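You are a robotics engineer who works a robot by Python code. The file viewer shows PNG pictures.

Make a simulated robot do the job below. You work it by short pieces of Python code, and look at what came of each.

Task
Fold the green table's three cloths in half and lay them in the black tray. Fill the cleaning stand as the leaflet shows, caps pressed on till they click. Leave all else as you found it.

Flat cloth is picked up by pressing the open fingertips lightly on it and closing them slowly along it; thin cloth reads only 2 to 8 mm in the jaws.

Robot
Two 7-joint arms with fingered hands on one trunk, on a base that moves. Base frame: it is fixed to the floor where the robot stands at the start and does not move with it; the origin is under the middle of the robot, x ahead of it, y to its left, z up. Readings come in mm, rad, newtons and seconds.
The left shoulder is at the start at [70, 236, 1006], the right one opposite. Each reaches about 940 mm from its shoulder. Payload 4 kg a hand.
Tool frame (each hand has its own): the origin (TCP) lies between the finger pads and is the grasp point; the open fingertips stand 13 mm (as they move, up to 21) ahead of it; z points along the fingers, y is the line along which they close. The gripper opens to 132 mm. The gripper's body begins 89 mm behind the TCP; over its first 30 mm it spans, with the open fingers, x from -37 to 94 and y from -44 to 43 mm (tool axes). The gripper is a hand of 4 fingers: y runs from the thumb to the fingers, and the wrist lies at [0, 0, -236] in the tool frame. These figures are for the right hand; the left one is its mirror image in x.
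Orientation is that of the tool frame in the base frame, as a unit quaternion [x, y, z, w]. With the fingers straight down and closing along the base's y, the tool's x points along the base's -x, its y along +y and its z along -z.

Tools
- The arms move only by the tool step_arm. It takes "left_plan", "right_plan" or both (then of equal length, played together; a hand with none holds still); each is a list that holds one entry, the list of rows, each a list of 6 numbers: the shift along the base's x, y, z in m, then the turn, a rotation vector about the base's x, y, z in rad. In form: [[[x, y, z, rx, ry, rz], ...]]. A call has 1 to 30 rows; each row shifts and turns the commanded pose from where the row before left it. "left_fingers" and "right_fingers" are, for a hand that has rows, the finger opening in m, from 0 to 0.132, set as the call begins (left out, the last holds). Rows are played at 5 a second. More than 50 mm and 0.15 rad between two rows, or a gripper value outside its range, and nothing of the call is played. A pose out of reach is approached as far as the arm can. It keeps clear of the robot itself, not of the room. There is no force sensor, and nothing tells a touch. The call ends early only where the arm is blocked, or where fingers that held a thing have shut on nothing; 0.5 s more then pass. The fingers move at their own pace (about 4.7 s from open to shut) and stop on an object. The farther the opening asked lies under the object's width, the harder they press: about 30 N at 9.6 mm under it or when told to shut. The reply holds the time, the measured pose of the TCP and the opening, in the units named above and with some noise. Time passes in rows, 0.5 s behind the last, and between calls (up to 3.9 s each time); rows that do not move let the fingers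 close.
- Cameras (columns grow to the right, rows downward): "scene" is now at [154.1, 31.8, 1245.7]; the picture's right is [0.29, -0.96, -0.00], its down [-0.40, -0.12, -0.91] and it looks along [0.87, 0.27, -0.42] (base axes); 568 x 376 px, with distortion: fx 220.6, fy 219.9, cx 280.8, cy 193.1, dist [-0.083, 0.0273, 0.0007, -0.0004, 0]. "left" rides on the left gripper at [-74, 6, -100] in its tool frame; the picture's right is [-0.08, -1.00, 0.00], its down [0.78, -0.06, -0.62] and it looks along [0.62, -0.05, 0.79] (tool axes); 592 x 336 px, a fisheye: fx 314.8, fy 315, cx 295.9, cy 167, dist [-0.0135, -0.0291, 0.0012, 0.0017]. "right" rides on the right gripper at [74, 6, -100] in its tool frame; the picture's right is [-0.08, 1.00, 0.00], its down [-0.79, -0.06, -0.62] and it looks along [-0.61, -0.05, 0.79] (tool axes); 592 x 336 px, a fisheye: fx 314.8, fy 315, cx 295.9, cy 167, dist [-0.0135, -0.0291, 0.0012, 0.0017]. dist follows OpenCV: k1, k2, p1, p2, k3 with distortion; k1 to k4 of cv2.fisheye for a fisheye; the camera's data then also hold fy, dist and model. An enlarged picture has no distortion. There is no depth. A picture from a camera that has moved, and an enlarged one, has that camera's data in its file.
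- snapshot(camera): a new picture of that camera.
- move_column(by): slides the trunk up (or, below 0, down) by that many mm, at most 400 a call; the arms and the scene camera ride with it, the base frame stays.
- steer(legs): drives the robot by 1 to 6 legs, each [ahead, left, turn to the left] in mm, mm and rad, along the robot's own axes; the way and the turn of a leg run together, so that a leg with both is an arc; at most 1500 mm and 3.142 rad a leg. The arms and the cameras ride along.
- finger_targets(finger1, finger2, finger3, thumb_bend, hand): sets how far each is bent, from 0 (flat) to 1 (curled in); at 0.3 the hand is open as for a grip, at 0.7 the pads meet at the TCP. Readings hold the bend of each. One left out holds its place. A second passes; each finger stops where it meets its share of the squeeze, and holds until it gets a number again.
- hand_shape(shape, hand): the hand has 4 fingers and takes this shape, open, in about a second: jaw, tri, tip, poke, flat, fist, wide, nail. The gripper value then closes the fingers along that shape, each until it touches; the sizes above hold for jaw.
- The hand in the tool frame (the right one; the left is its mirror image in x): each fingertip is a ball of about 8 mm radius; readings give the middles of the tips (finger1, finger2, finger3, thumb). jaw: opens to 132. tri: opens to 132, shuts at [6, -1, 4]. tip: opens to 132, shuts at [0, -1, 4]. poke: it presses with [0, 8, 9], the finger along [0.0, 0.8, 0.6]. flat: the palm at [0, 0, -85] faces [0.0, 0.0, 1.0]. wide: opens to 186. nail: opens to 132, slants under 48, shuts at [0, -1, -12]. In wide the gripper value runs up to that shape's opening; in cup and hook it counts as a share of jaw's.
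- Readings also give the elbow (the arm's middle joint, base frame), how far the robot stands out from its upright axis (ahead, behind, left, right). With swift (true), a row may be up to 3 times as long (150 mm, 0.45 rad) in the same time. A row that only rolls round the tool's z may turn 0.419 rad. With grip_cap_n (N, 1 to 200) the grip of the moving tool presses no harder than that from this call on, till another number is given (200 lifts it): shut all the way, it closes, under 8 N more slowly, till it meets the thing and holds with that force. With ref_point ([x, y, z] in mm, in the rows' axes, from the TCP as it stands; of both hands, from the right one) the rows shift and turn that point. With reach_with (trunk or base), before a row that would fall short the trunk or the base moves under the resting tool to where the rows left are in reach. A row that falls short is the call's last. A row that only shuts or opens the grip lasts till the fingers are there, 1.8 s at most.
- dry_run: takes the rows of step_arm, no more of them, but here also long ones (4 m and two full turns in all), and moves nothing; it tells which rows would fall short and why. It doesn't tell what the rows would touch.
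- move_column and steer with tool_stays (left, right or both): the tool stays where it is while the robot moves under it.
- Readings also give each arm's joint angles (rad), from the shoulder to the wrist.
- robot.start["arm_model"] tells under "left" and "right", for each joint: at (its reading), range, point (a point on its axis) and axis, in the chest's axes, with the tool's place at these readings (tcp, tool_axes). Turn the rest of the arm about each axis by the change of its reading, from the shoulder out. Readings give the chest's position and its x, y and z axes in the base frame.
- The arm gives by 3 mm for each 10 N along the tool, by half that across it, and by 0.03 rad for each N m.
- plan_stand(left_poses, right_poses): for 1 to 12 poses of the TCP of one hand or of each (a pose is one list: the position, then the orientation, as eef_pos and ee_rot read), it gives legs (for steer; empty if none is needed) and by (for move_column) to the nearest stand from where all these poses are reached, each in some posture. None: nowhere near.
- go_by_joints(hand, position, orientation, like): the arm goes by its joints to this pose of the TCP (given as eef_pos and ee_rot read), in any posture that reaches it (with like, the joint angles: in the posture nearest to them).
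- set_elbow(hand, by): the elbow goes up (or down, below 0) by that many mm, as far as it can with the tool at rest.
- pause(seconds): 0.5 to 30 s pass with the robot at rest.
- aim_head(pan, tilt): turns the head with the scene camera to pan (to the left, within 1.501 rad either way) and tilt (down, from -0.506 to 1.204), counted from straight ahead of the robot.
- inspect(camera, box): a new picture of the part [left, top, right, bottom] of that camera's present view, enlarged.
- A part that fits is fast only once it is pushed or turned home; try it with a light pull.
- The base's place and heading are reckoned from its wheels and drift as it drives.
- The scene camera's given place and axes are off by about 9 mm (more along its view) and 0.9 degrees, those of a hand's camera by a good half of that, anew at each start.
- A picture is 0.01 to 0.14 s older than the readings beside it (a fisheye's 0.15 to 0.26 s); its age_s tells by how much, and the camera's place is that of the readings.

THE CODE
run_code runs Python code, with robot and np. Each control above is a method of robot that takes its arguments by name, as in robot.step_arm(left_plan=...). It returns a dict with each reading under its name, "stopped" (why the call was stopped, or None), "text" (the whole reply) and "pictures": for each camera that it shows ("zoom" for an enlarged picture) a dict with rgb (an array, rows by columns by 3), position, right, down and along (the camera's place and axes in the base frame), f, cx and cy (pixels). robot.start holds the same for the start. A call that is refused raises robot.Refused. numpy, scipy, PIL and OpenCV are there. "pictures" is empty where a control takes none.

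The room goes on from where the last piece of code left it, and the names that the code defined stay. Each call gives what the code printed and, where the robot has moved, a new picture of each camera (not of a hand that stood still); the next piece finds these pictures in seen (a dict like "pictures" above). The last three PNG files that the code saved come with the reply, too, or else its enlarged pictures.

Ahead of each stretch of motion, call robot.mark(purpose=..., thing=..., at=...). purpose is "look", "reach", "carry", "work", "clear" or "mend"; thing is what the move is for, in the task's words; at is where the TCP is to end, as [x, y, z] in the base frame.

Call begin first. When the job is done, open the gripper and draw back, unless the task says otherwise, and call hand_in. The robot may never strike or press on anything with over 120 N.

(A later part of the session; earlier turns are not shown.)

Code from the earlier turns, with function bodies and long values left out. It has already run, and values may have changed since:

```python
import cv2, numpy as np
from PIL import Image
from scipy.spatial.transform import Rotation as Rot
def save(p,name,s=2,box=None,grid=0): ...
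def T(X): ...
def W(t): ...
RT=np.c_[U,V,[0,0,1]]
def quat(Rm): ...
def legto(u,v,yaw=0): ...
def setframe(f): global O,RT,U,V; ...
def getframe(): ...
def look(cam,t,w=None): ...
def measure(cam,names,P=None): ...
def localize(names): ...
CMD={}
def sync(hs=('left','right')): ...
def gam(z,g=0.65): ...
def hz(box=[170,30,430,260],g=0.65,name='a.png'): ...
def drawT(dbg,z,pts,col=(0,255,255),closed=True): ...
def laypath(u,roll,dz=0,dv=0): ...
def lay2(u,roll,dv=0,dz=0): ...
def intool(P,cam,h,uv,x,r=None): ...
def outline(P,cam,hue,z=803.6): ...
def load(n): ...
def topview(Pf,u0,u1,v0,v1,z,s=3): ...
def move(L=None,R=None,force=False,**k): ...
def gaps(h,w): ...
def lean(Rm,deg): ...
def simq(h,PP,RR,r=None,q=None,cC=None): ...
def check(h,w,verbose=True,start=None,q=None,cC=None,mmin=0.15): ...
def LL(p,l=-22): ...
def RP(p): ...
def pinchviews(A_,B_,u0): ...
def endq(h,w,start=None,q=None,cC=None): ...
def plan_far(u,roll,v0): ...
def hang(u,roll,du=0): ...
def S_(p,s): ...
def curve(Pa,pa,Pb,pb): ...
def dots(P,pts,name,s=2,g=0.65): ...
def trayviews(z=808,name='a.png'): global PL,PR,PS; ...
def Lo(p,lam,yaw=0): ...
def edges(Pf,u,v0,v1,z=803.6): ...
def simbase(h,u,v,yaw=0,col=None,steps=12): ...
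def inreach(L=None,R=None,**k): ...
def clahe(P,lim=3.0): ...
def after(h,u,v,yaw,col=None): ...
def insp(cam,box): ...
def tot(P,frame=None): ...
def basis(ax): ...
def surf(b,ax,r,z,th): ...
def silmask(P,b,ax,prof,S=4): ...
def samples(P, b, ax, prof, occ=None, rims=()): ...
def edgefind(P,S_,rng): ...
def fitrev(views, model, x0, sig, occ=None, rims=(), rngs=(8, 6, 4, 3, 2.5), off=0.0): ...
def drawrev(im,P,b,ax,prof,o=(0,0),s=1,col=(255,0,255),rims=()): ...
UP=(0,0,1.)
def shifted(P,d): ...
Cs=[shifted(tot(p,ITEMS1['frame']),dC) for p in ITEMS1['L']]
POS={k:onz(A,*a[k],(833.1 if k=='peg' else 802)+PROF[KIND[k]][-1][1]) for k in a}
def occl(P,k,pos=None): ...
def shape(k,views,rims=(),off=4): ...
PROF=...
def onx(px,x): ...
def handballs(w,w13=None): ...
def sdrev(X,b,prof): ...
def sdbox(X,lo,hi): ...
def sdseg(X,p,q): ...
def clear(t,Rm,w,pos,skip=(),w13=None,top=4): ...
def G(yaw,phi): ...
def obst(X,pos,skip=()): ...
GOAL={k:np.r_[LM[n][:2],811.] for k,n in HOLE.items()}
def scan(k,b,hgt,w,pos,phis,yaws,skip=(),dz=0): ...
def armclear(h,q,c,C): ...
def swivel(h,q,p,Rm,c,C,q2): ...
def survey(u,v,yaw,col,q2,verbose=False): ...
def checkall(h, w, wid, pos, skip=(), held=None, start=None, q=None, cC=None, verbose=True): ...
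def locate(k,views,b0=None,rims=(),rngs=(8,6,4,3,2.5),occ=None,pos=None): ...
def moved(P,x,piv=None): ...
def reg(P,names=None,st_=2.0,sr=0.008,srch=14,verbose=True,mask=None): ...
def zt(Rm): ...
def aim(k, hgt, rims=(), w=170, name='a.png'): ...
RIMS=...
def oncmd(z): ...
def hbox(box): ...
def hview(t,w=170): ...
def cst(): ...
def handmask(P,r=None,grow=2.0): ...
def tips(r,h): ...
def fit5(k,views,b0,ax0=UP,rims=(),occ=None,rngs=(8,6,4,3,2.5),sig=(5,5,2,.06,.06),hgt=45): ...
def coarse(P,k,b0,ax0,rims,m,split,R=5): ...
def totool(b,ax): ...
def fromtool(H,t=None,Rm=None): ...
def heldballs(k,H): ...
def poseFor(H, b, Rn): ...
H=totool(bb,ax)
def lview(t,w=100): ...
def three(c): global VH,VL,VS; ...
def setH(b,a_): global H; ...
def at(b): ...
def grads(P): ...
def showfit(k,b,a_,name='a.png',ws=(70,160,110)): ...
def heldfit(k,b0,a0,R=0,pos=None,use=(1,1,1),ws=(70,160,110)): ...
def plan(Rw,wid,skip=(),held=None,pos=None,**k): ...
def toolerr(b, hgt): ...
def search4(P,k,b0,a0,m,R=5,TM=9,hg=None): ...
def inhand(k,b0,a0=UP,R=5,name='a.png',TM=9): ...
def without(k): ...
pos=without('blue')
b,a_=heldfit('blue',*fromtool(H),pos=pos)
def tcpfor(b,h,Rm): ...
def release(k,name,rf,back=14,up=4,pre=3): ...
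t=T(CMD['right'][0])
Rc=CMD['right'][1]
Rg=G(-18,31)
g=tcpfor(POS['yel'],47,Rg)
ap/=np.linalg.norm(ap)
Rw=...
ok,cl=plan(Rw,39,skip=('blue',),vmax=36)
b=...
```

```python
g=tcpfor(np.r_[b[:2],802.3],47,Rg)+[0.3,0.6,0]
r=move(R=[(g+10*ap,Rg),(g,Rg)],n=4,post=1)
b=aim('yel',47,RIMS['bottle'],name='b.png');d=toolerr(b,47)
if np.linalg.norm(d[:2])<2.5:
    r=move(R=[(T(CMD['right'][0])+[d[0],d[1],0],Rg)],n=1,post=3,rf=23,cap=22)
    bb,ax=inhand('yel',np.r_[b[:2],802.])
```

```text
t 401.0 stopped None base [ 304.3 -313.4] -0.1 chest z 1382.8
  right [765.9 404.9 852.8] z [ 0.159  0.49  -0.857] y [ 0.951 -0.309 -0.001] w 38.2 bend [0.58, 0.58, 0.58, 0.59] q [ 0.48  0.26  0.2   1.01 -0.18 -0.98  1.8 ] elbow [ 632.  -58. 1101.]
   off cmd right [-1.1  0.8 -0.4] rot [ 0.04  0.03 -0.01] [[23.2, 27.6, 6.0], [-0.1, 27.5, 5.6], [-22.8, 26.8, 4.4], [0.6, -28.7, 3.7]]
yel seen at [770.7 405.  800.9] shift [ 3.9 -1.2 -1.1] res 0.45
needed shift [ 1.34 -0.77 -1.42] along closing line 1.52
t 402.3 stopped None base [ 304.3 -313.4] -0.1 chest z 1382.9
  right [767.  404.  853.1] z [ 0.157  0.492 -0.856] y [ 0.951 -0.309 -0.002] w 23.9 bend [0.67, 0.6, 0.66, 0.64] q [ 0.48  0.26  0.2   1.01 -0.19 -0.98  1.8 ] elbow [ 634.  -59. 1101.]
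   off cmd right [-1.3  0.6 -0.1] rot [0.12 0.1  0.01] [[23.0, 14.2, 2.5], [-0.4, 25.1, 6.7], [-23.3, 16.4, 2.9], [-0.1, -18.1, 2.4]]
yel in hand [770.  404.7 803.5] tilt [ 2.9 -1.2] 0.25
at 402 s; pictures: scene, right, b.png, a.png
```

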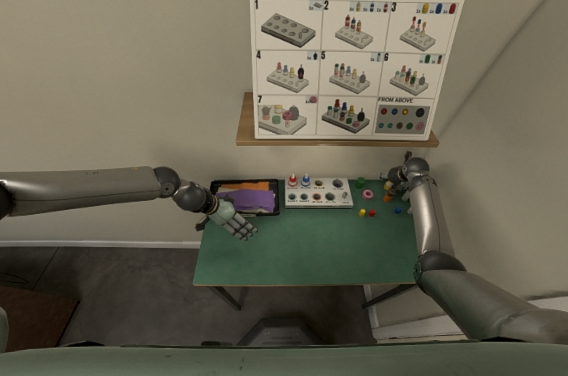

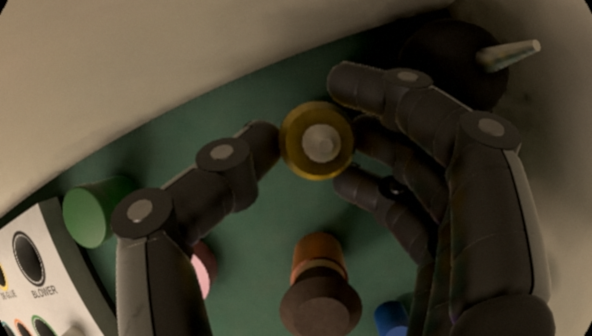

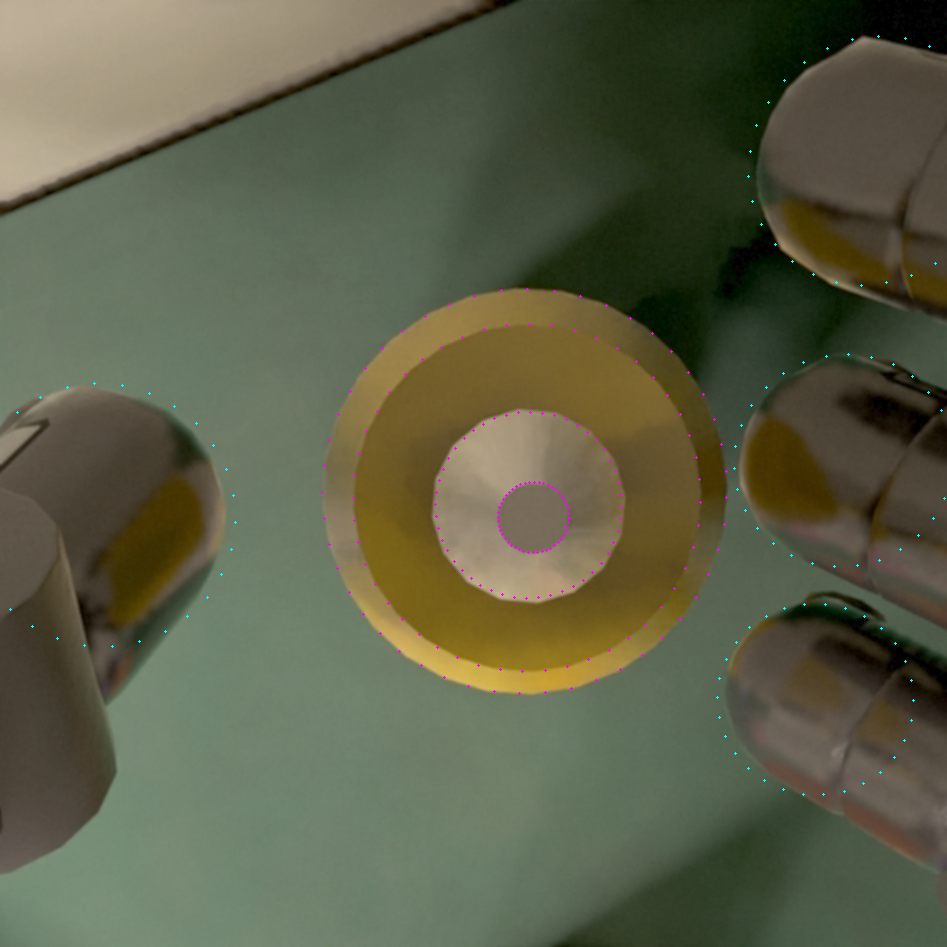

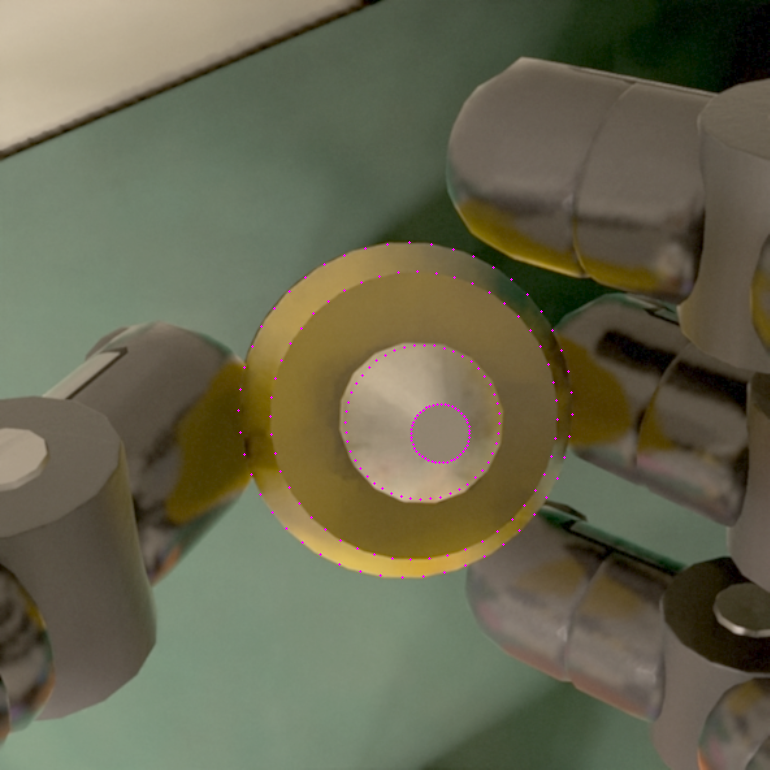

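```python
ax=ax*[.45,.45,1];ax/=np.linalg.norm(ax);setH(np.r_[bb[:2],802.5],ax);t0=T(CMD['right'][0]);pos=without('yel')
t1,R1=poseFor(H,GOAL['yel']+[2.5,-0.5,22+6],G(25,31))
Rw=[(t0+[-2,0,24],Rg),(t0+[-26,-4,53],G(-15,32)),((610,396,908),G(5,32)),(t1+[30,-5,16],poseFor(H,t1,G(21,31))[1]),(t1,R1)]
ok,cl=plan(Rw,24,skip=('table',),held=heldballs('yel',H),pos=pos,vmax=34)
if ok and cl>3:
    robot.mark(purpose='carry',thing='yellow bottle',at=list(W(t1-[0,0,28])))
    r=move(R=Rw,vmax=34,post=1)
    three(GOAL['yel']+[0,0,45]);b0,a0=inhand('yel',*fromtool(H),name='b.png');b,a_=heldfit('yel',b0+VH['_x'][:3],a0,R=4,pos=pos)
```

```text
right OK shelf gap 81, wall gap 139, err 0.1, margin 0.41 (j2) end [ 0.46  0.    0.    1.23 -0.49 -1.13  1.63] marg 0.41 elbow [ 541.  -59. 1085.] j5 [ 542.  222. 1085.]
  clear [(5.9, 'stand', 'held', [458, 403, 890]), (9.7, 'sw2', 'f3', [768, 403, 853]), (10.0, 'blo', 'f1', [768, 403, 853]), (12.2, 'pol', 'held', [623, 396, 908]), (13.1, 'back', 'f1', [458, 403, 890])]
every row is in reach
t 405.9 stopped None base [ 304.3 -313.4] -0.1 chest z 1382.8
  right [457.1 403.2 889.4] z [-0.196  0.478 -0.856] y [0.906 0.422 0.027] w 22.7 bend [0.64, 0.61, 0.63, 0.64] q [ 0.44 -0.    0.01  1.25 -0.49 -1.14  1.62] elbow [ 539.  -65. 1083.]
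   off cmd right [-1.4 -0.1 -0.2] rot [ 0.21 -0.07 -0.03] [[23.3, 17.9, 5.3], [-0.2, 23.3, 5.8], [-22.7, 19.8, 5.0], [-0.3, -22.0, 3.8]]
reg [-1.2 -0.6  0.8] [ 0.01 -0.06  0.05] pts {'alc': 40, 'gla': 36, 'deg': 5, 'blo': 17, 'sw1': 60, 'sw2': 60, 'bru': 60, 'pol': 60} res 0.22
reg [ 0.  -0.7 -0.2] [ 0.04 -0.03 -0.01] pts {'alc': 25, 'gla': 38, 'deg': 15, 'blo': 25, 'sw1': 60, 'sw2': 60, 'bru': 59, 'pol': 59} res 0.30
reg [-3.8 -0.7  1.3] [ 0.46 -0.05  0.1 ] pts {'alc': 23, 'gla': 7, 'deg': 0, 'blo': 0, 'sw1': 27, 'sw2': 0, 'bru': 40, 'pol': 60} res 0.26
yel in hand [460.  407.1 838.3] tilt [-1.3 -1.1] 0.26
yel base [456.2 408.1 839.5] tilt [-1.2 -1.9] off goal [-1.3  1.7 28.5] [41, 86, 156]
at 406 s; pictures: scene, right, b.png, a.png
```

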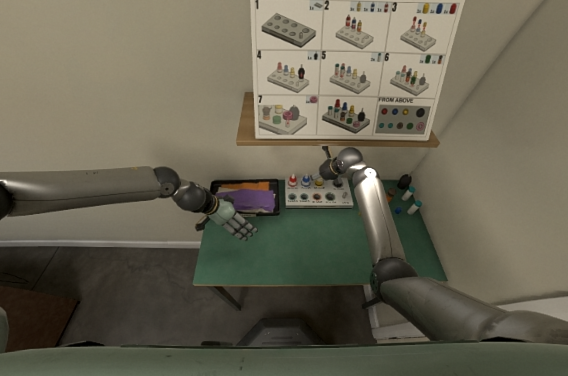

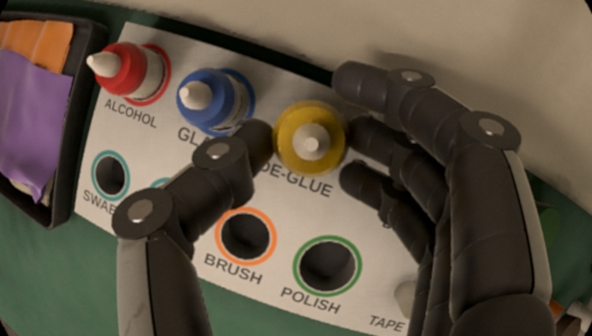

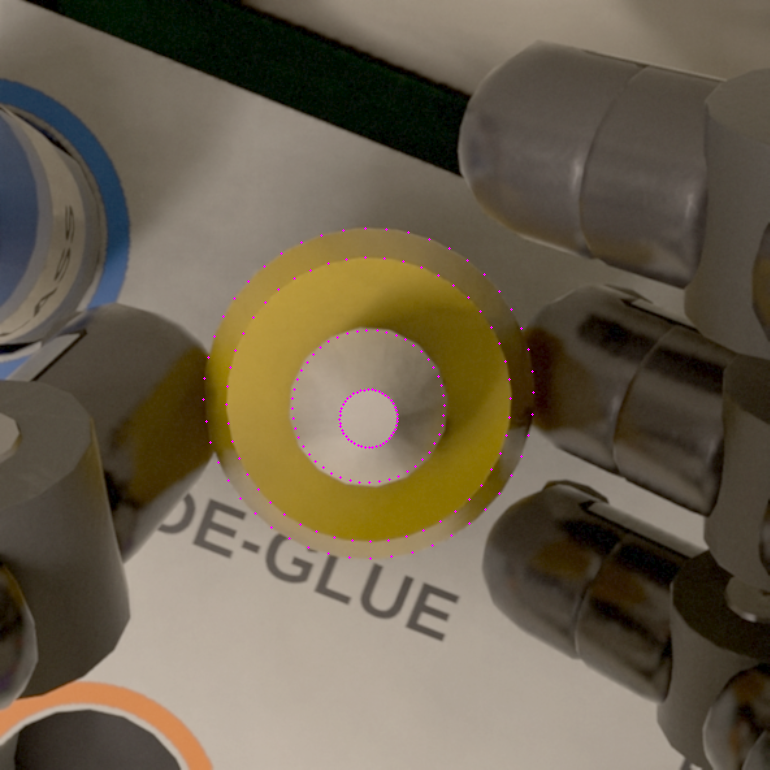

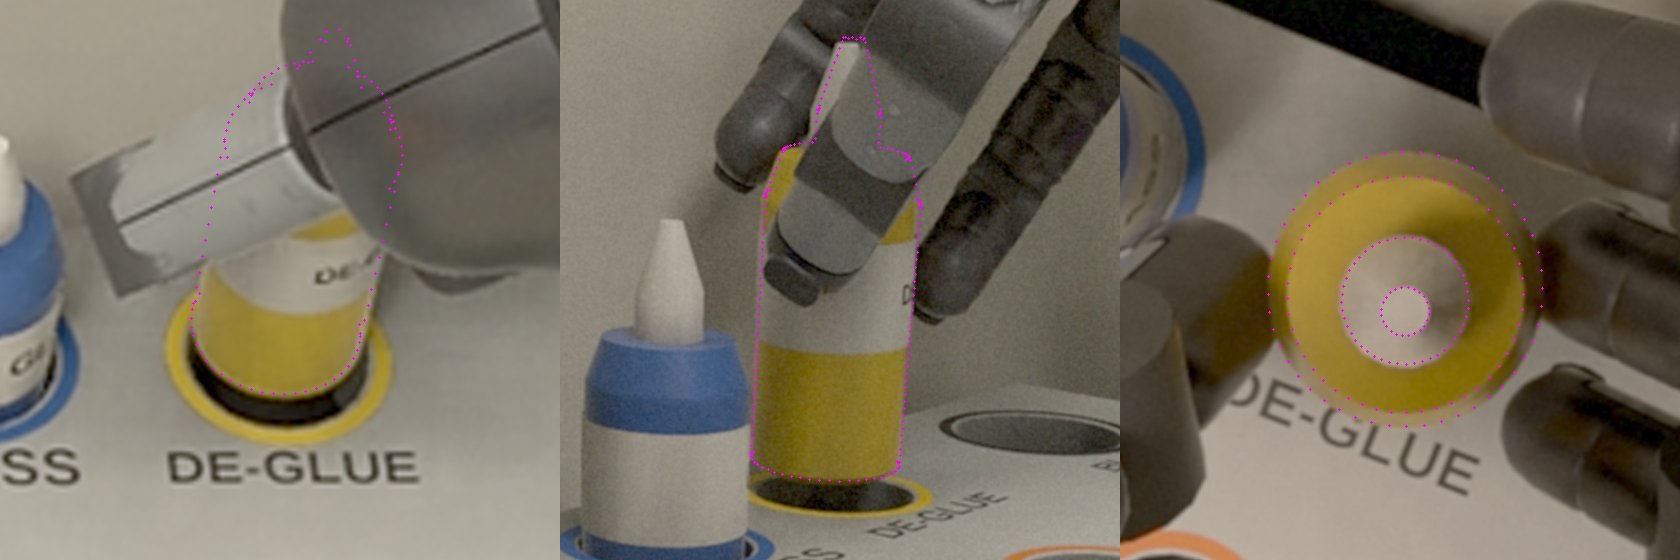

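```python
setH(b,a_+[0,0.005,0]);H=(H[0],H[1]/np.linalg.norm(H[1]))
r=move(R=[at(GOAL['yel']+[0,0,25.5])],n=2,post=1)
three(GOAL['yel']+[0,0,45]);b,a_=heldfit('yel',*fromtool(H),pos=pos);d=GOAL['yel']-b
if np.linalg.norm(d[:2])<1.0 and abs(d[2]+25.3)<1.3:
    t=T(CMD['right'][0]);r=move(R=[(t+[d[0],d[1],-3],None),(t+[d[0],d[1],d[2]+0.3],None)],n=6,post=1)
    three(GOAL['yel']+[0,0,45]);showfit('yel',GOAL['yel'],np.array(UP),name='b.png')
```

```text
t 406.7 stopped None base [ 304.3 -313.4] -0.1 chest z 1382.8
  right [459.1 403.9 886.3] z [-0.22   0.454 -0.864] y [ 0.906  0.422 -0.009] w 22.7 bend [0.64, 0.61, 0.63, 0.64] q [ 0.46 -0.02  0.06  1.21 -0.52 -1.15  1.62] elbow [ 535.  -58. 1087.]
   off cmd right [-1.7  0.9 -0.4] rot [ 0.2   0.29 -0.03] [[23.3, 17.9, 5.3], [-0.2, 23.3, 5.8], [-22.7, 19.8, 5.0], [-0.3, -22.0, 3.8]]
reg [-1.  -0.8  1. ] [ 0.   -0.04  0.06] pts {'alc': 39, 'gla': 36, 'deg': 3, 'blo': 16, 'sw1': 60, 'sw2': 60, 'bru': 59, 'pol': 60} res 0.22
reg [ 0.  -0.5 -0. ] [ 0.03 -0.03 -0.05] pts {'alc': 25, 'gla': 39, 'deg': 12, 'blo': 17, 'sw1': 60, 'sw2': 60, 'bru': 56, 'pol': 57} res 0.34
reg [-3.3 -0.6  1.2] [ 0.48 -0.06  0.11] pts {'alc': 23, 'gla': 11, 'deg': 1, 'blo': 0, 'sw1': 26, 'sw2': 8, 'bru': 38, 'pol': 60} res 0.21
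yel base [457.7 406.6 835.7] tilt [ 0.3 -0.4] off goal [ 0.2  0.1 24.7] [39, 106, 158]
t 408.3 stopped None base [ 304.3 -313.4] -0.1 chest z 1382.8
  right [459.6 403.6 862.5] z [-0.219  0.453 -0.864] y [ 0.906  0.423 -0.007] w 22.9 bend [0.64, 0.61, 0.63, 0.64] q [ 0.46 -0.    0.03  1.15 -0.48 -1.08  1.59] elbow [ 540.  -58. 1086.]
   off cmd right [-1.   0.7  0.3] rot [0.17 0.18 0.04] [[23.3, 17.9, 5.3], [-0.2, 23.3, 5.8], [-22.7, 19.8, 5.0], [-0.3, -22.0, 3.8]]
reg [-0.6 -0.2  0.8] [-0.02 -0.03  0.06] pts {'alc': 39, 'gla': 38, 'deg': 0, 'blo': 0, 'sw1': 60, 'sw2': 60, 'bru': 60, 'pol': 60} res 0.23
reg [ 0.  -0.2  0. ] [-0.02 -0.02 -0.08] pts {'alc': 26, 'gla': 39, 'deg': 5, 'blo': 1, 'sw1': 60, 'sw2': 60, 'bru': 59, 'pol': 57} res 0.32
reg [-2.3 -0.4  3.6] [0.44 0.07 0.13] pts {'alc': 16, 'gla': 20, 'deg': 0, 'blo': 0, 'sw1': 0, 'sw2': 14, 'bru': 38, 'pol': 60} res 0.20
at 408 s; pictures: scene, right, a.png, b.png
```

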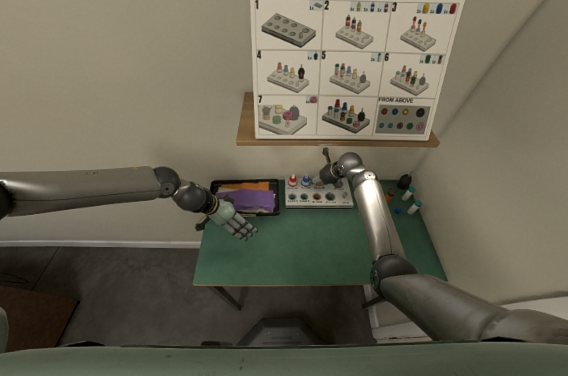

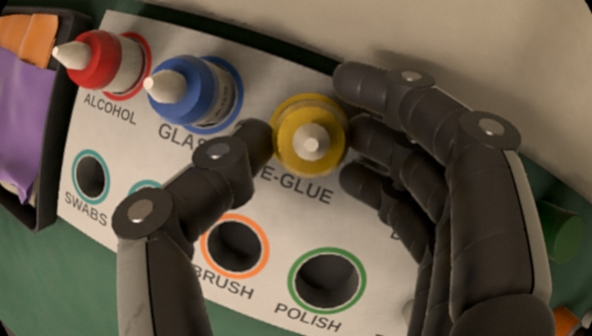

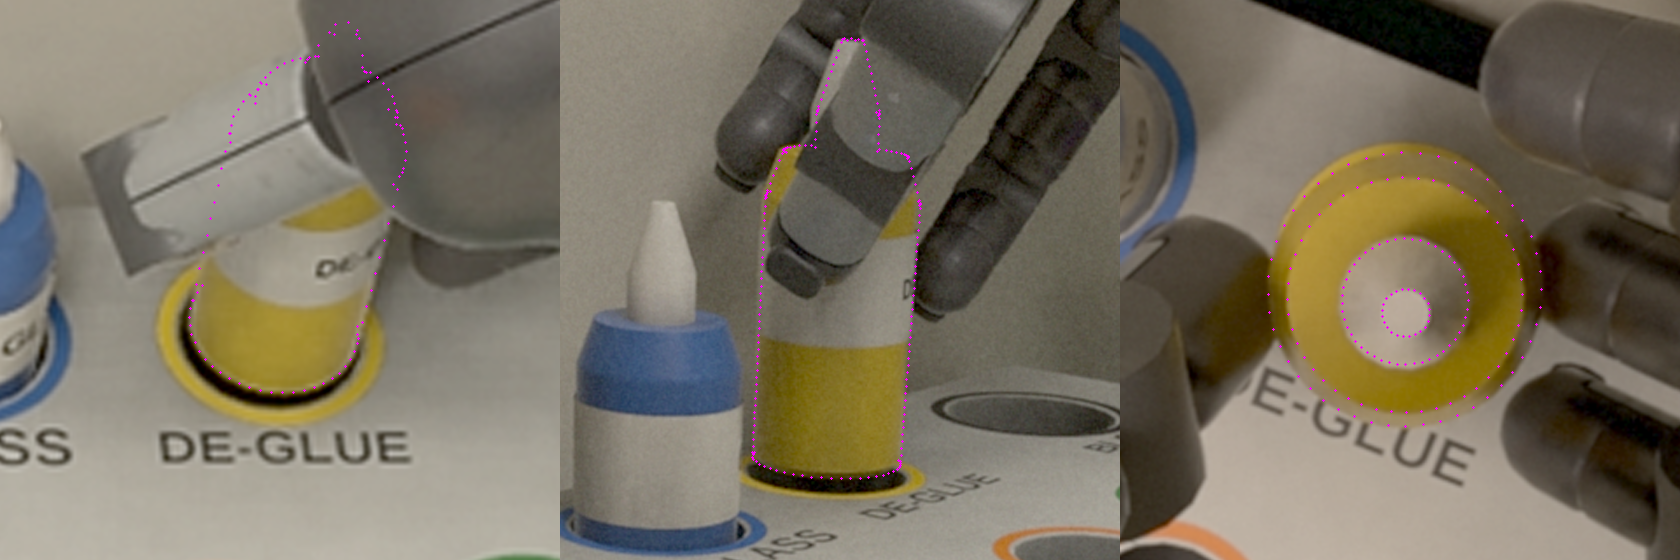

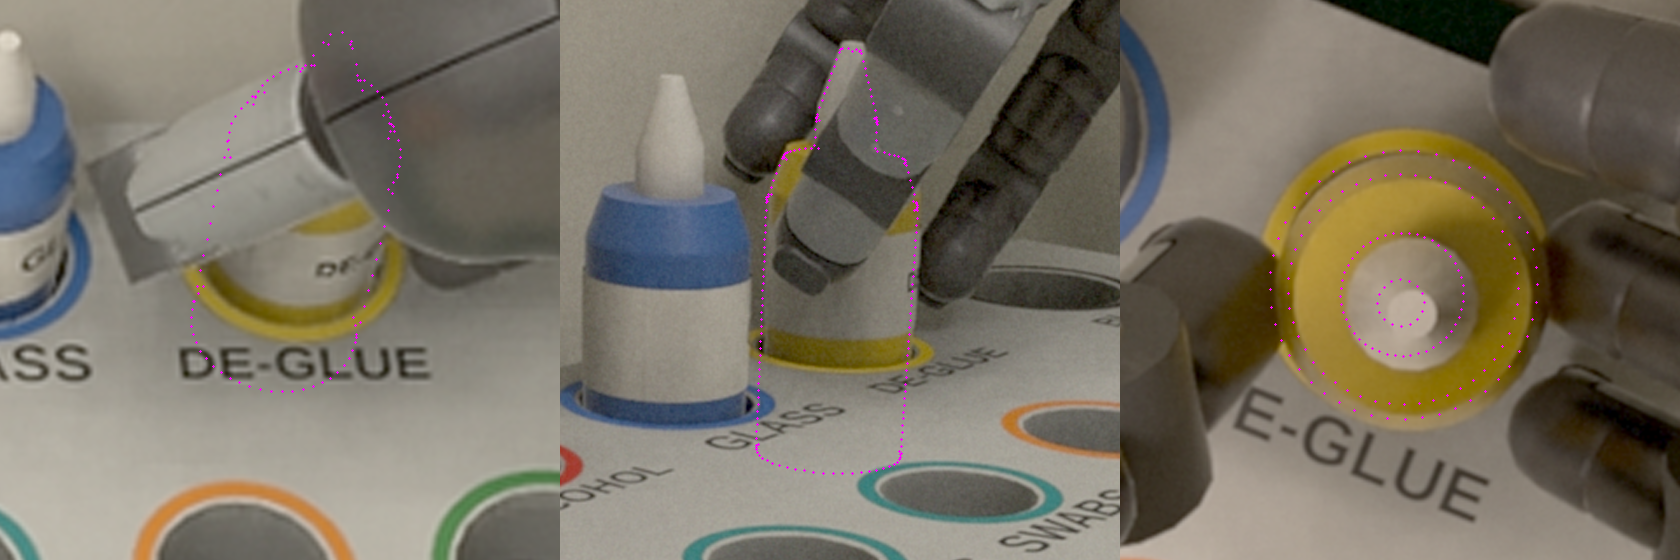

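```python
POS['yel']=GOAL['yel'].copy()
def GL(yaw,phi,lam=0):
    # lam>0 raises the finger side
    az=np.radians(yaw);return RT@Rot.from_rotvec(-np.radians(lam)*np.array([-np.sin(az),np.cos(az),0])).as_matrix()@RT.T@G(yaw,phi)
t=T(CMD['right'][0]);Rc=CMD['right'][1];Rg=GL(12,29.5,3);print((RT.T@Rg).round(3));g=tcpfor(POS['cy'],20.3,Rg);ap=-zt(Rg)*.4+np.array([0,0,.6]);ap/=np.linalg.norm(ap)
print(clear(g,Rg,31,POS,('cy',)))
Rw=[(t-14*zt(Rc)+[0,0,4],Rc),(t+[22,-42,40],G(22,31)),((565,300,898),G(15,30)),(g+45*ap,Rg),(g+20*ap,Rg)]
ok,cl=plan(Rw,39,skip=('yel',),vmax=36);checkall('right',Rw[1:],39,{'yel':POS['yel']},start=(W(Rw[0][0]),Rc))
if ok and cl>3:
    release('yel','yellow bottle',39)
    robot.mark(purpose='reach',thing='yellow cap',at=list(W(g)))
    r=move(R=Rw[1:2],n=2)
    r=move(R=Rw[2:],vmax=36,post=1,rf=32)
    b=aim('cy',20,RIMS['cap'],w=130)
```

```text
[[-0.206  0.977 -0.058]
 [ 0.846  0.208  0.491]
 [ 0.492  0.052 -0.869]]
[(np.float64(-2.0), 'cr', 'f2'), (np.float64(1.7), 'table', 'f3'), (np.float64(22.5), 'stand', 'th'), (np.float64(43.6), 'tape', 'f1')]
right OK shelf gap 85, wall gap 222, err 0.0, margin 0.32 (j2) end [ 0.05  0.03  0.34  1.64 -0.61 -1.16  1.63] marg 0.43 elbow [ 560. -192. 1038.] j5 [ 655.   73. 1043.]
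  clear [(2.2, 'cr', 'f3', [620, 264, 846]), (5.2, 'stand', 'f3', [461, 403, 862]), (9.7, 'blue', 'th', [461, 403, 862]), (10.2, 'back', 'f1', [461, 403, 862]), (14.8, 'cy', 'f2', [620, 264, 846])]
every row is in reach
  clear [(8.2, 'yel', 'th', [464, 397, 878]), (16.5, 'back', 'f1', [464, 397, 878]), (21.3, 'stand', 'f3', [464, 397, 878]), (21.5, 'table', 'f3', [620, 264, 846]), (28.2, 'shelf', 'wrist', [495, 347, 902])]
at 408 s; pictures: scene
```

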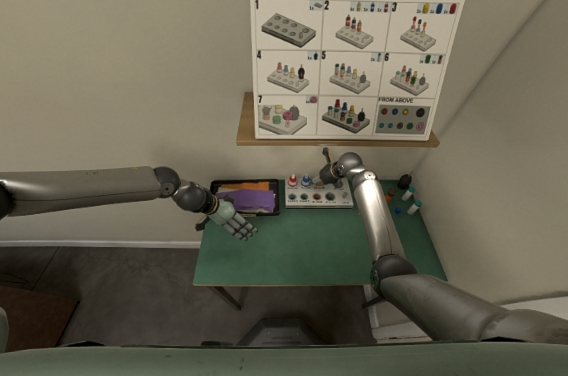

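```python
for k in ('cy','cr'):
    print(k,' '.join('%d:%.0f%s/%s'%(y,*clear(tcpfor(POS[k],20.3,GL(y,29.5,3)),GL(y,29.5,3),30,POS,(k,'table'))[0]) for y in range(-70,76,10)))
for y in (35,42,50):
    Rg=GL(y,29.5,3);g=tcpfor(POS['cr'],20.3,Rg);check('right',[(t+[22,-42,40],G(22,31)),(g+[0,0,50],Rg),(g,Rg)])
```

```text
cy -70:3cr/f1 -60:-0stand/th -50:-2stand/th -40:-1cr/f1 -30:2cr/f1 -20:2cr/f2 -10:0cr/f2 0:-2cr/f2 10:-2cr/f2 20:-6cr/f3 30:-12cr/f3 40:-14cr/f3 50:-12cr/f3 60:-5cr/f3 70:1cr/f3
cr -70:14cy/th -60:8cy/th -50:3cy/th -40:-1cy/th -30:-6cy/th -20:-8cy/th -10:-9cy/th 0:-7cy/th 10:-5cy/th 20:-1cy/th 30:3cy/th 40:8cy/th 50:12cy/th 60:17cy/th 70:21cy/f1
right OK shelf gap 85, wall gap 138, err 0.0, margin 0.21 (j5) end [ 0.29 -0.02  0.78  1.35 -1.02 -1.24  1.19] marg 0.38 elbow [ 553. -120. 1056.] j5 [ 738.   89. 1018.]
right OK shelf gap 85, wall gap 133, err 0.0, margin 0.19 (j5) end [ 0.36 -0.05  0.89  1.29 -1.05 -1.33  1.01] marg 0.36 elbow [ 548.  -98. 1065.] j5 [ 745.   97. 1014.]
right OK shelf gap 85, wall gap 122, err 0.0, margin 0.17 (j5) end [ 0.44 -0.03  0.97  1.2  -1.1  -1.41  0.87] marg 0.37 elbow [ 554.  -78. 1075.] j5 [ 756.  108. 1011.]
at 408 s; pictures: none, as the robot has not moved
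```

```python
POS['cr'][:2]=(661,268.3)
Rg=GL(-65,29.5,3);g=tcpfor(POS['cr'],20.3,Rg);ap=-zt(Rg)*.3+np.array([0,0,.7]);ap/=np.linalg.norm(ap)
print(clear(g,Rg,32,POS,('cr',)))
Rw=[(t-14*zt(Rc)+[0,0,4],Rc),(t+[22,-42,40],G(16,31)),((575,300,900),G(-28,30)),(g+48*ap,GL(-60,29.5,3)),(g+20*ap,Rg)]
ok,cl=plan(Rw,39,skip=('yel',),vmax=36);checkall('right',Rw[1:],39,{'yel':POS['yel']},start=(W(Rw[0][0]),Rc))
if ok and cl>3:
    release('yel','yellow bottle',39)
    robot.mark(purpose='reach',thing='red cap',at=list(W(g)))
    r=move(R=Rw[1:],vmax=36,post=1)
    b=aim('cr',20,RIMS['cap'],w=130)
```

```text
[(np.float64(1.7), 'table', 'f3'), (np.float64(11.6), 'cy', 'th'), (np.float64(30.3), 'stand', 'th'), (np.float64(37.8), 'tape', 'th')]
right OK shelf gap 85, wall gap 207, err 0.0, margin 0.38 (j7) end [ 0.35  0.39 -0.6   1.39  0.56 -1.57  2.62] marg 0.38 elbow [ 654. -103. 1084.] j5 [ 543.  152. 1036.]
  clear [(5.2, 'stand', 'f3', [461, 403, 862]), (9.7, 'blue', 'th', [461, 403, 862]), (10.2, 'back', 'f1', [461, 403, 862]), (14.9, 'cr', 'f2', [655, 268, 846]), (18.6, 'cy', 'th', [655, 268, 846])]
every row is in reach
  clear [(8.2, 'yel', 'th', [464, 397, 878]), (16.5, 'back', 'f1', [464, 397, 878]), (21.3, 'stand', 'f3', [464, 397, 878]), (21.7, 'table', 'f3', [655, 268, 846]), (28.2, 'shelf', 'wrist', [494, 349, 902])]
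t 410.7 stopped None base [ 304.3 -313.4] -0.1 chest z 1382.8
  right [463.1 396.4 877.5] z [-0.218  0.453 -0.865] y [ 0.907  0.422 -0.008] w 39.7 bend [0.58, 0.58, 0.58, 0.58] q [ 0.44 -0.01  0.06  1.22 -0.52 -1.14  1.61] elbow [ 537.  -66. 1082.]
   off cmd right [-0.6 -0.1 -0.9] rot [ 0.15  0.2  -0.05] [[23.8, 27.7, 5.1], [0.5, 28.2, 4.9], [-22.1, 26.9, 5.2], [-0.9, -29.3, 2.2]]
t 413.8 stopped None base [ 304.3 -313.4] -0.1 chest z 1382.3
  right [654.2 268.3 845.9] z [ 0.466  0.168 -0.868] y [ 0.423 -0.905  0.052] w 39.7 bend [0.58, 0.58, 0.58, 0.58] q [ 0.35  0.39 -0.61  1.4   0.6  -1.57  2.59] elbow [ 655. -105. 1084.]
   off cmd right [-1.1  0.1  0. ] rot [ 0.04 -0.07  0.05] [[23.8, 27.7, 5.1], [0.5, 28.2, 4.9], [-22.1, 26.9, 5.2], [-0.9, -29.3, 2.2]]
cr seen at [663.3 268.1 801.1] shift [ 2.3 -0.2 -0.9] res 0.28
at 414 s; pictures: scene, right, a.png
```

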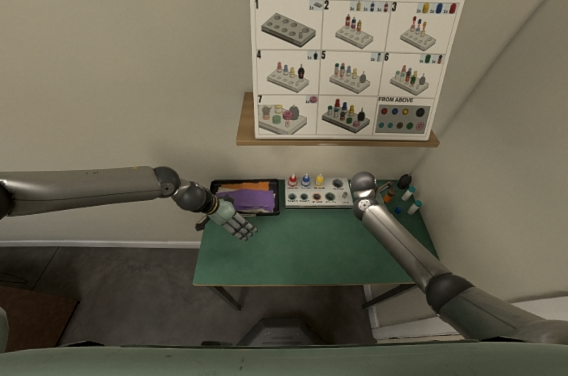

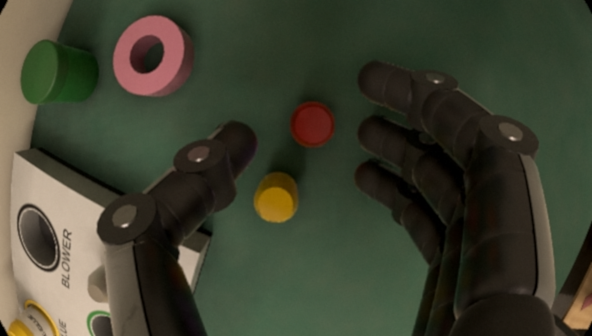

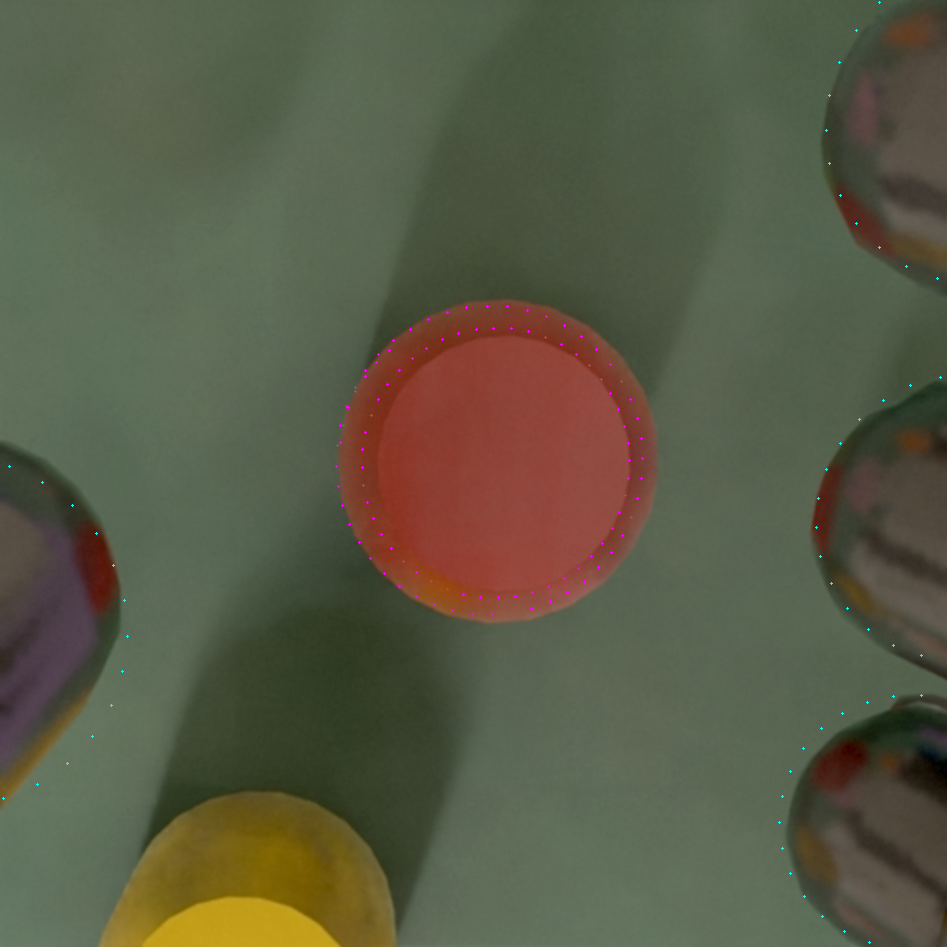

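```python
PROF['cap']=[(10.6,0),(10.6,18),(8.0,25.7)]
Ph=hview(POS['cr']+[0,0,15],130);Pl=lview(POS['cy']+[0,0,15],60)
def mcap(b0): return lambda x:((x[0],x[1],b0[2]),UP,[(x[2],0),(x[2],x[3]),(x[4],x[5])])
x,o,e=fitrev([Cs[0]],mcap(POS['cy']),[621.5,271.5,10.6,18,8,25.7],[3,3,.5,3,.5,1],rims=[(2,'top')],rngs=(10,8,6,4,3));print(x.round(2),e)
im=cv2.resize(gam(Cs[0],.6),None,fx=1.6,fy=1.6);drawrev(im,Cs[0],*mcap(POS['cy'])(x),s=1.6,rims=[(2,'top'),(1,'near')]);Image.fromarray(im[380:780,280:700]).resize((840,800)).save('b.png')
save(gam(Pl,.6)[::-1,::-1],'c.png',1.5)
b=aim('cr',20,RIMS['cap'],w=130)
```

```text
[623.25 271.73  10.6   20.45   8.1   25.67] 0.2374816140680488
cr seen at [663.4 267.7 802.4] shift [ 2.4 -0.6  0.4] res 0.45
at 414 s; pictures: b.png, c.png, a.png
```

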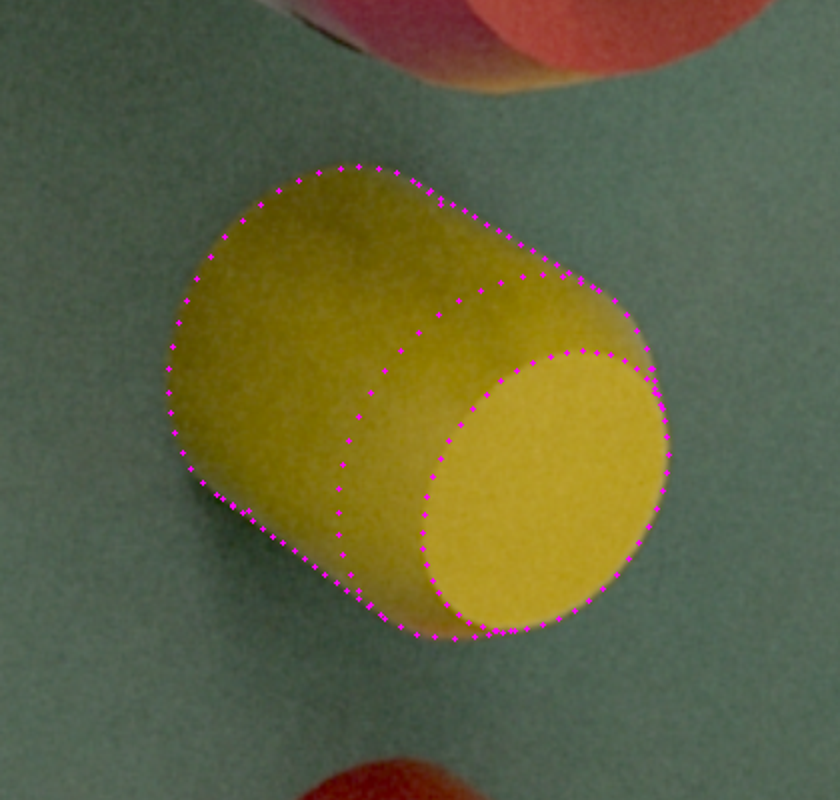

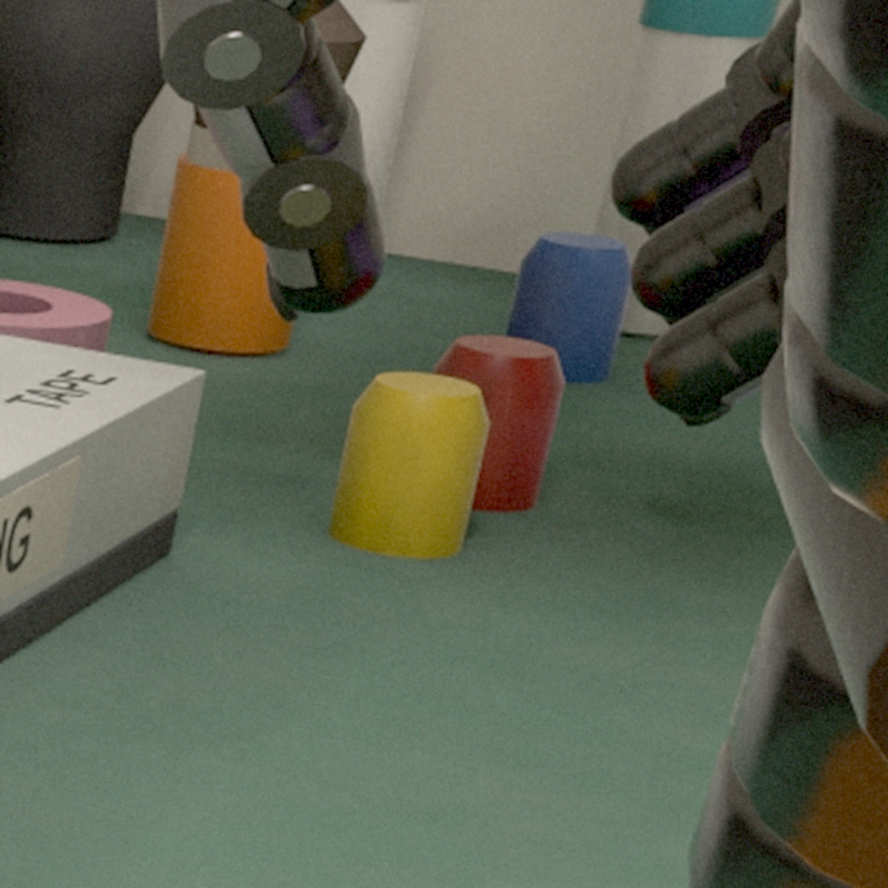

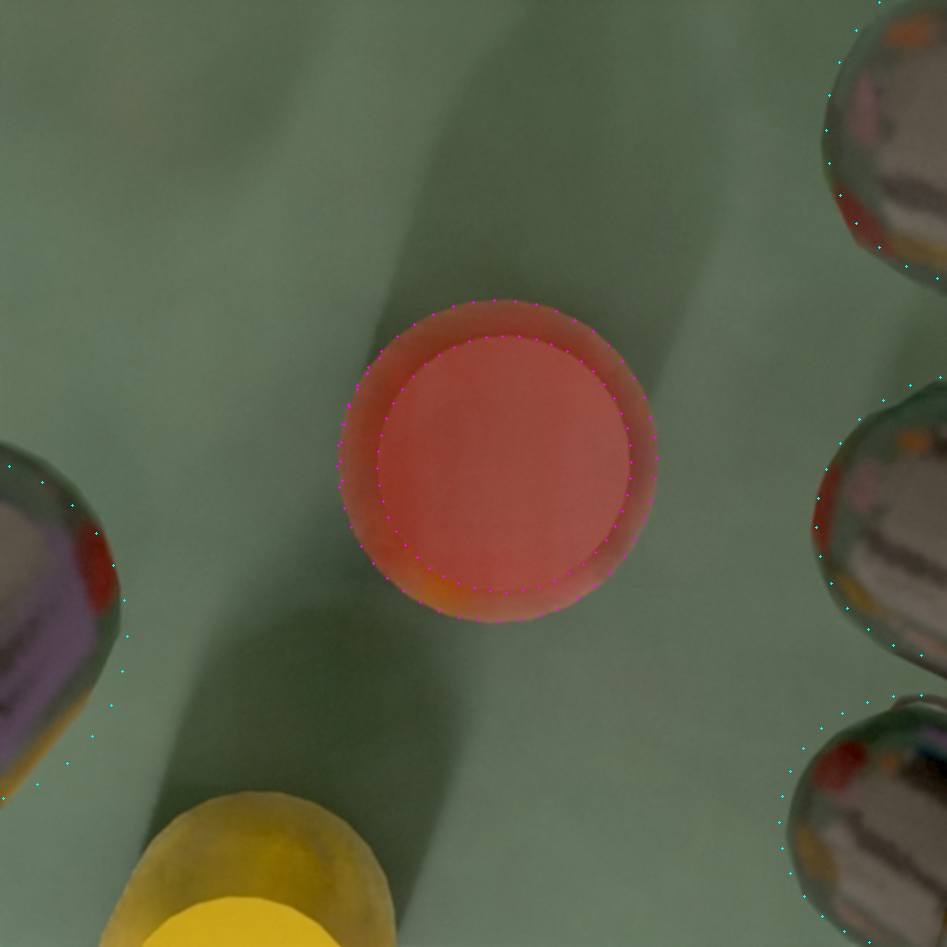

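```python
PROF['cap']=[(10.6,0),(10.6,20.3),(8.05,25.7)]
g=tcpfor(np.r_[b[:2],802.],19.6,Rg)
r=move(R=[(g+9*ap,Rg),(g,Rg)],n=4,post=1,rf=31)
b=aim('cr',20,RIMS['cap'],w=130);d=toolerr(b,19.6)
Pl=lview(POS['cy']+[20,0,15],60);save(gam(Pl,.6)[::-1,::-1],'c.png',1.3)
```

```text
t 415.3 stopped None base [ 304.3 -313.4] -0.1 chest z 1382.4
  right [659.5 269.6 826.1] z [ 0.465  0.166 -0.869] y [ 0.422 -0.905  0.054] w 30.2 bend [0.61, 0.61, 0.62, 0.61] q [ 0.34  0.36 -0.58  1.34  0.59 -1.5   2.58] elbow [ 645. -106. 1079.]
   off cmd right [-1.1  1.   0.7] rot [-0.09  0.01  0.02] [[22.9, 22.6, 6.0], [0.5, 23.6, 4.7], [-23.3, 21.8, 4.2], [-0.4, -24.9, 2.8]]
cr seen at [664.2 267.  800. ] shift [ 3.2 -1.3 -2. ] res 0.24
needed shift [ 0.7  -0.66 -2.05] along closing line 0.78
at 415 s; pictures: scene, right, a.png, c.png
```

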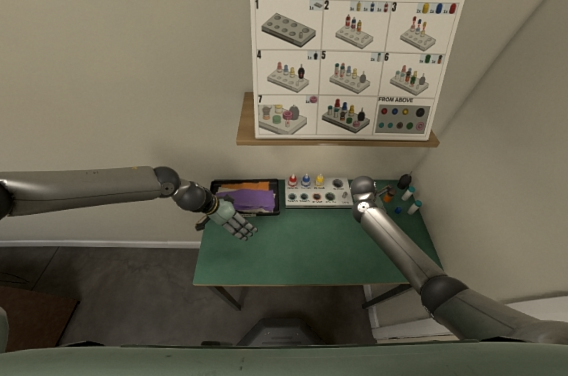

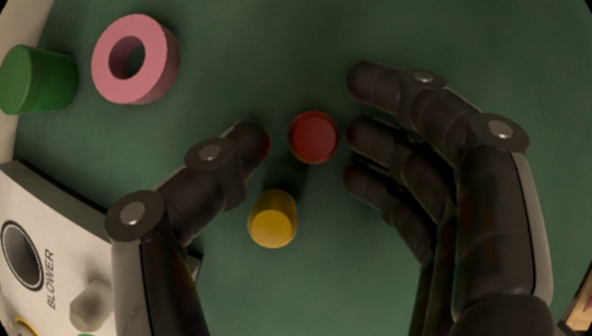

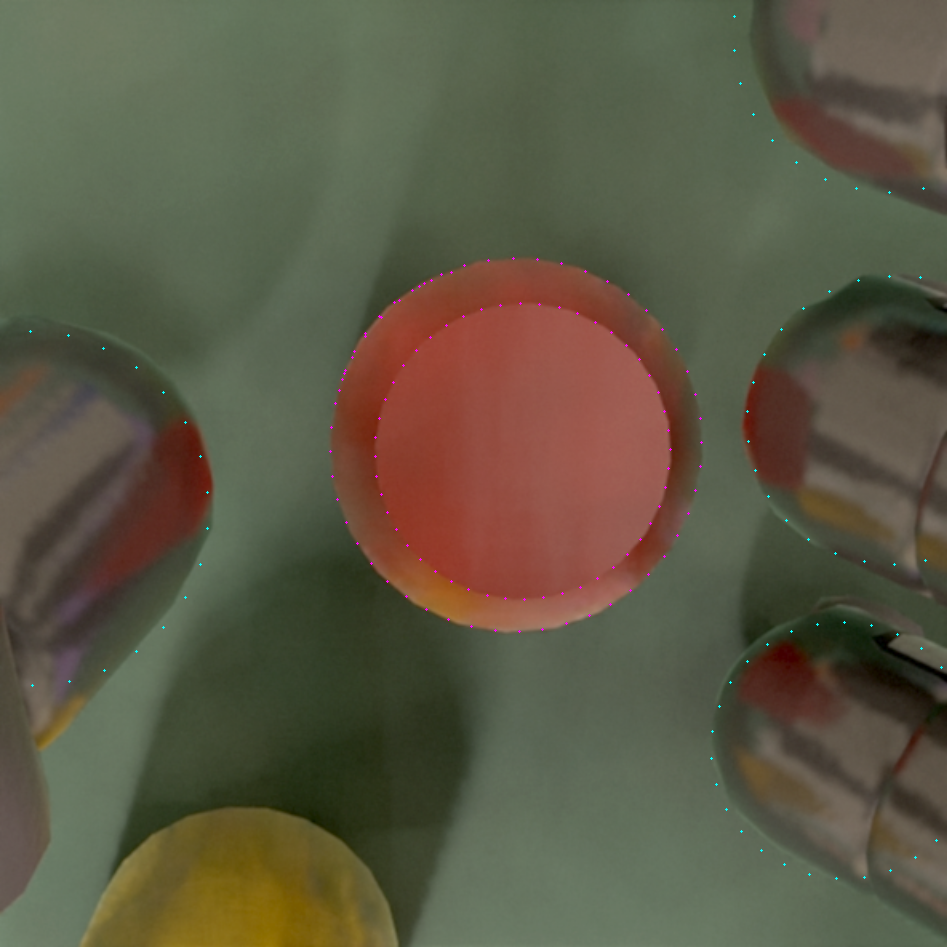

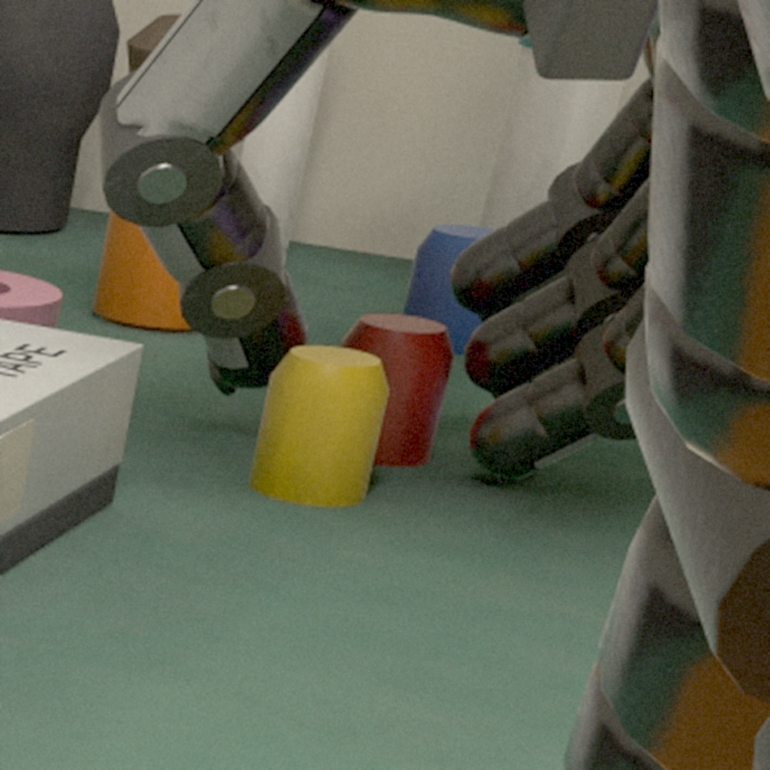

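```python
r=move(R=[(T(CMD['right'][0])+[0.6,-0.5,0],Rg)],n=1,post=3,rf=16,cap=16)
bb,ax=inhand('cr',np.r_[b[:2],801.],TM=12)
Pl=lview(POS['cy']+[20,0,15],60);save(gam(Pl,.6)[::-1,::-1],'c.png',1.3)
```

```text
t 417.2 stopped None base [ 304.3 -313.4] -0.1 chest z 1382.4
  right [659.7 268.7 826.3] z [ 0.465  0.166 -0.87 ] y [ 0.424 -0.904  0.054] w 15.8 bend [0.68, 0.64, 0.66, 0.65] q [ 0.34  0.36 -0.58  1.34  0.59 -1.51  2.57] elbow [ 646. -107. 1079.]
   off cmd right [-1.5  0.7  0.9] rot [-0.12  0.    0.13] [[22.9, 10.9, 3.5], [0.3, 18.0, 6.1], [-23.7, 14.6, 4.6], [-0.1, -16.1, 3.2]]
cr in hand [663.7 267.2 801.3] tilt [ 0.9 -2.3] 0.24
at 417 s; pictures: scene, right, a.png, c.png
```

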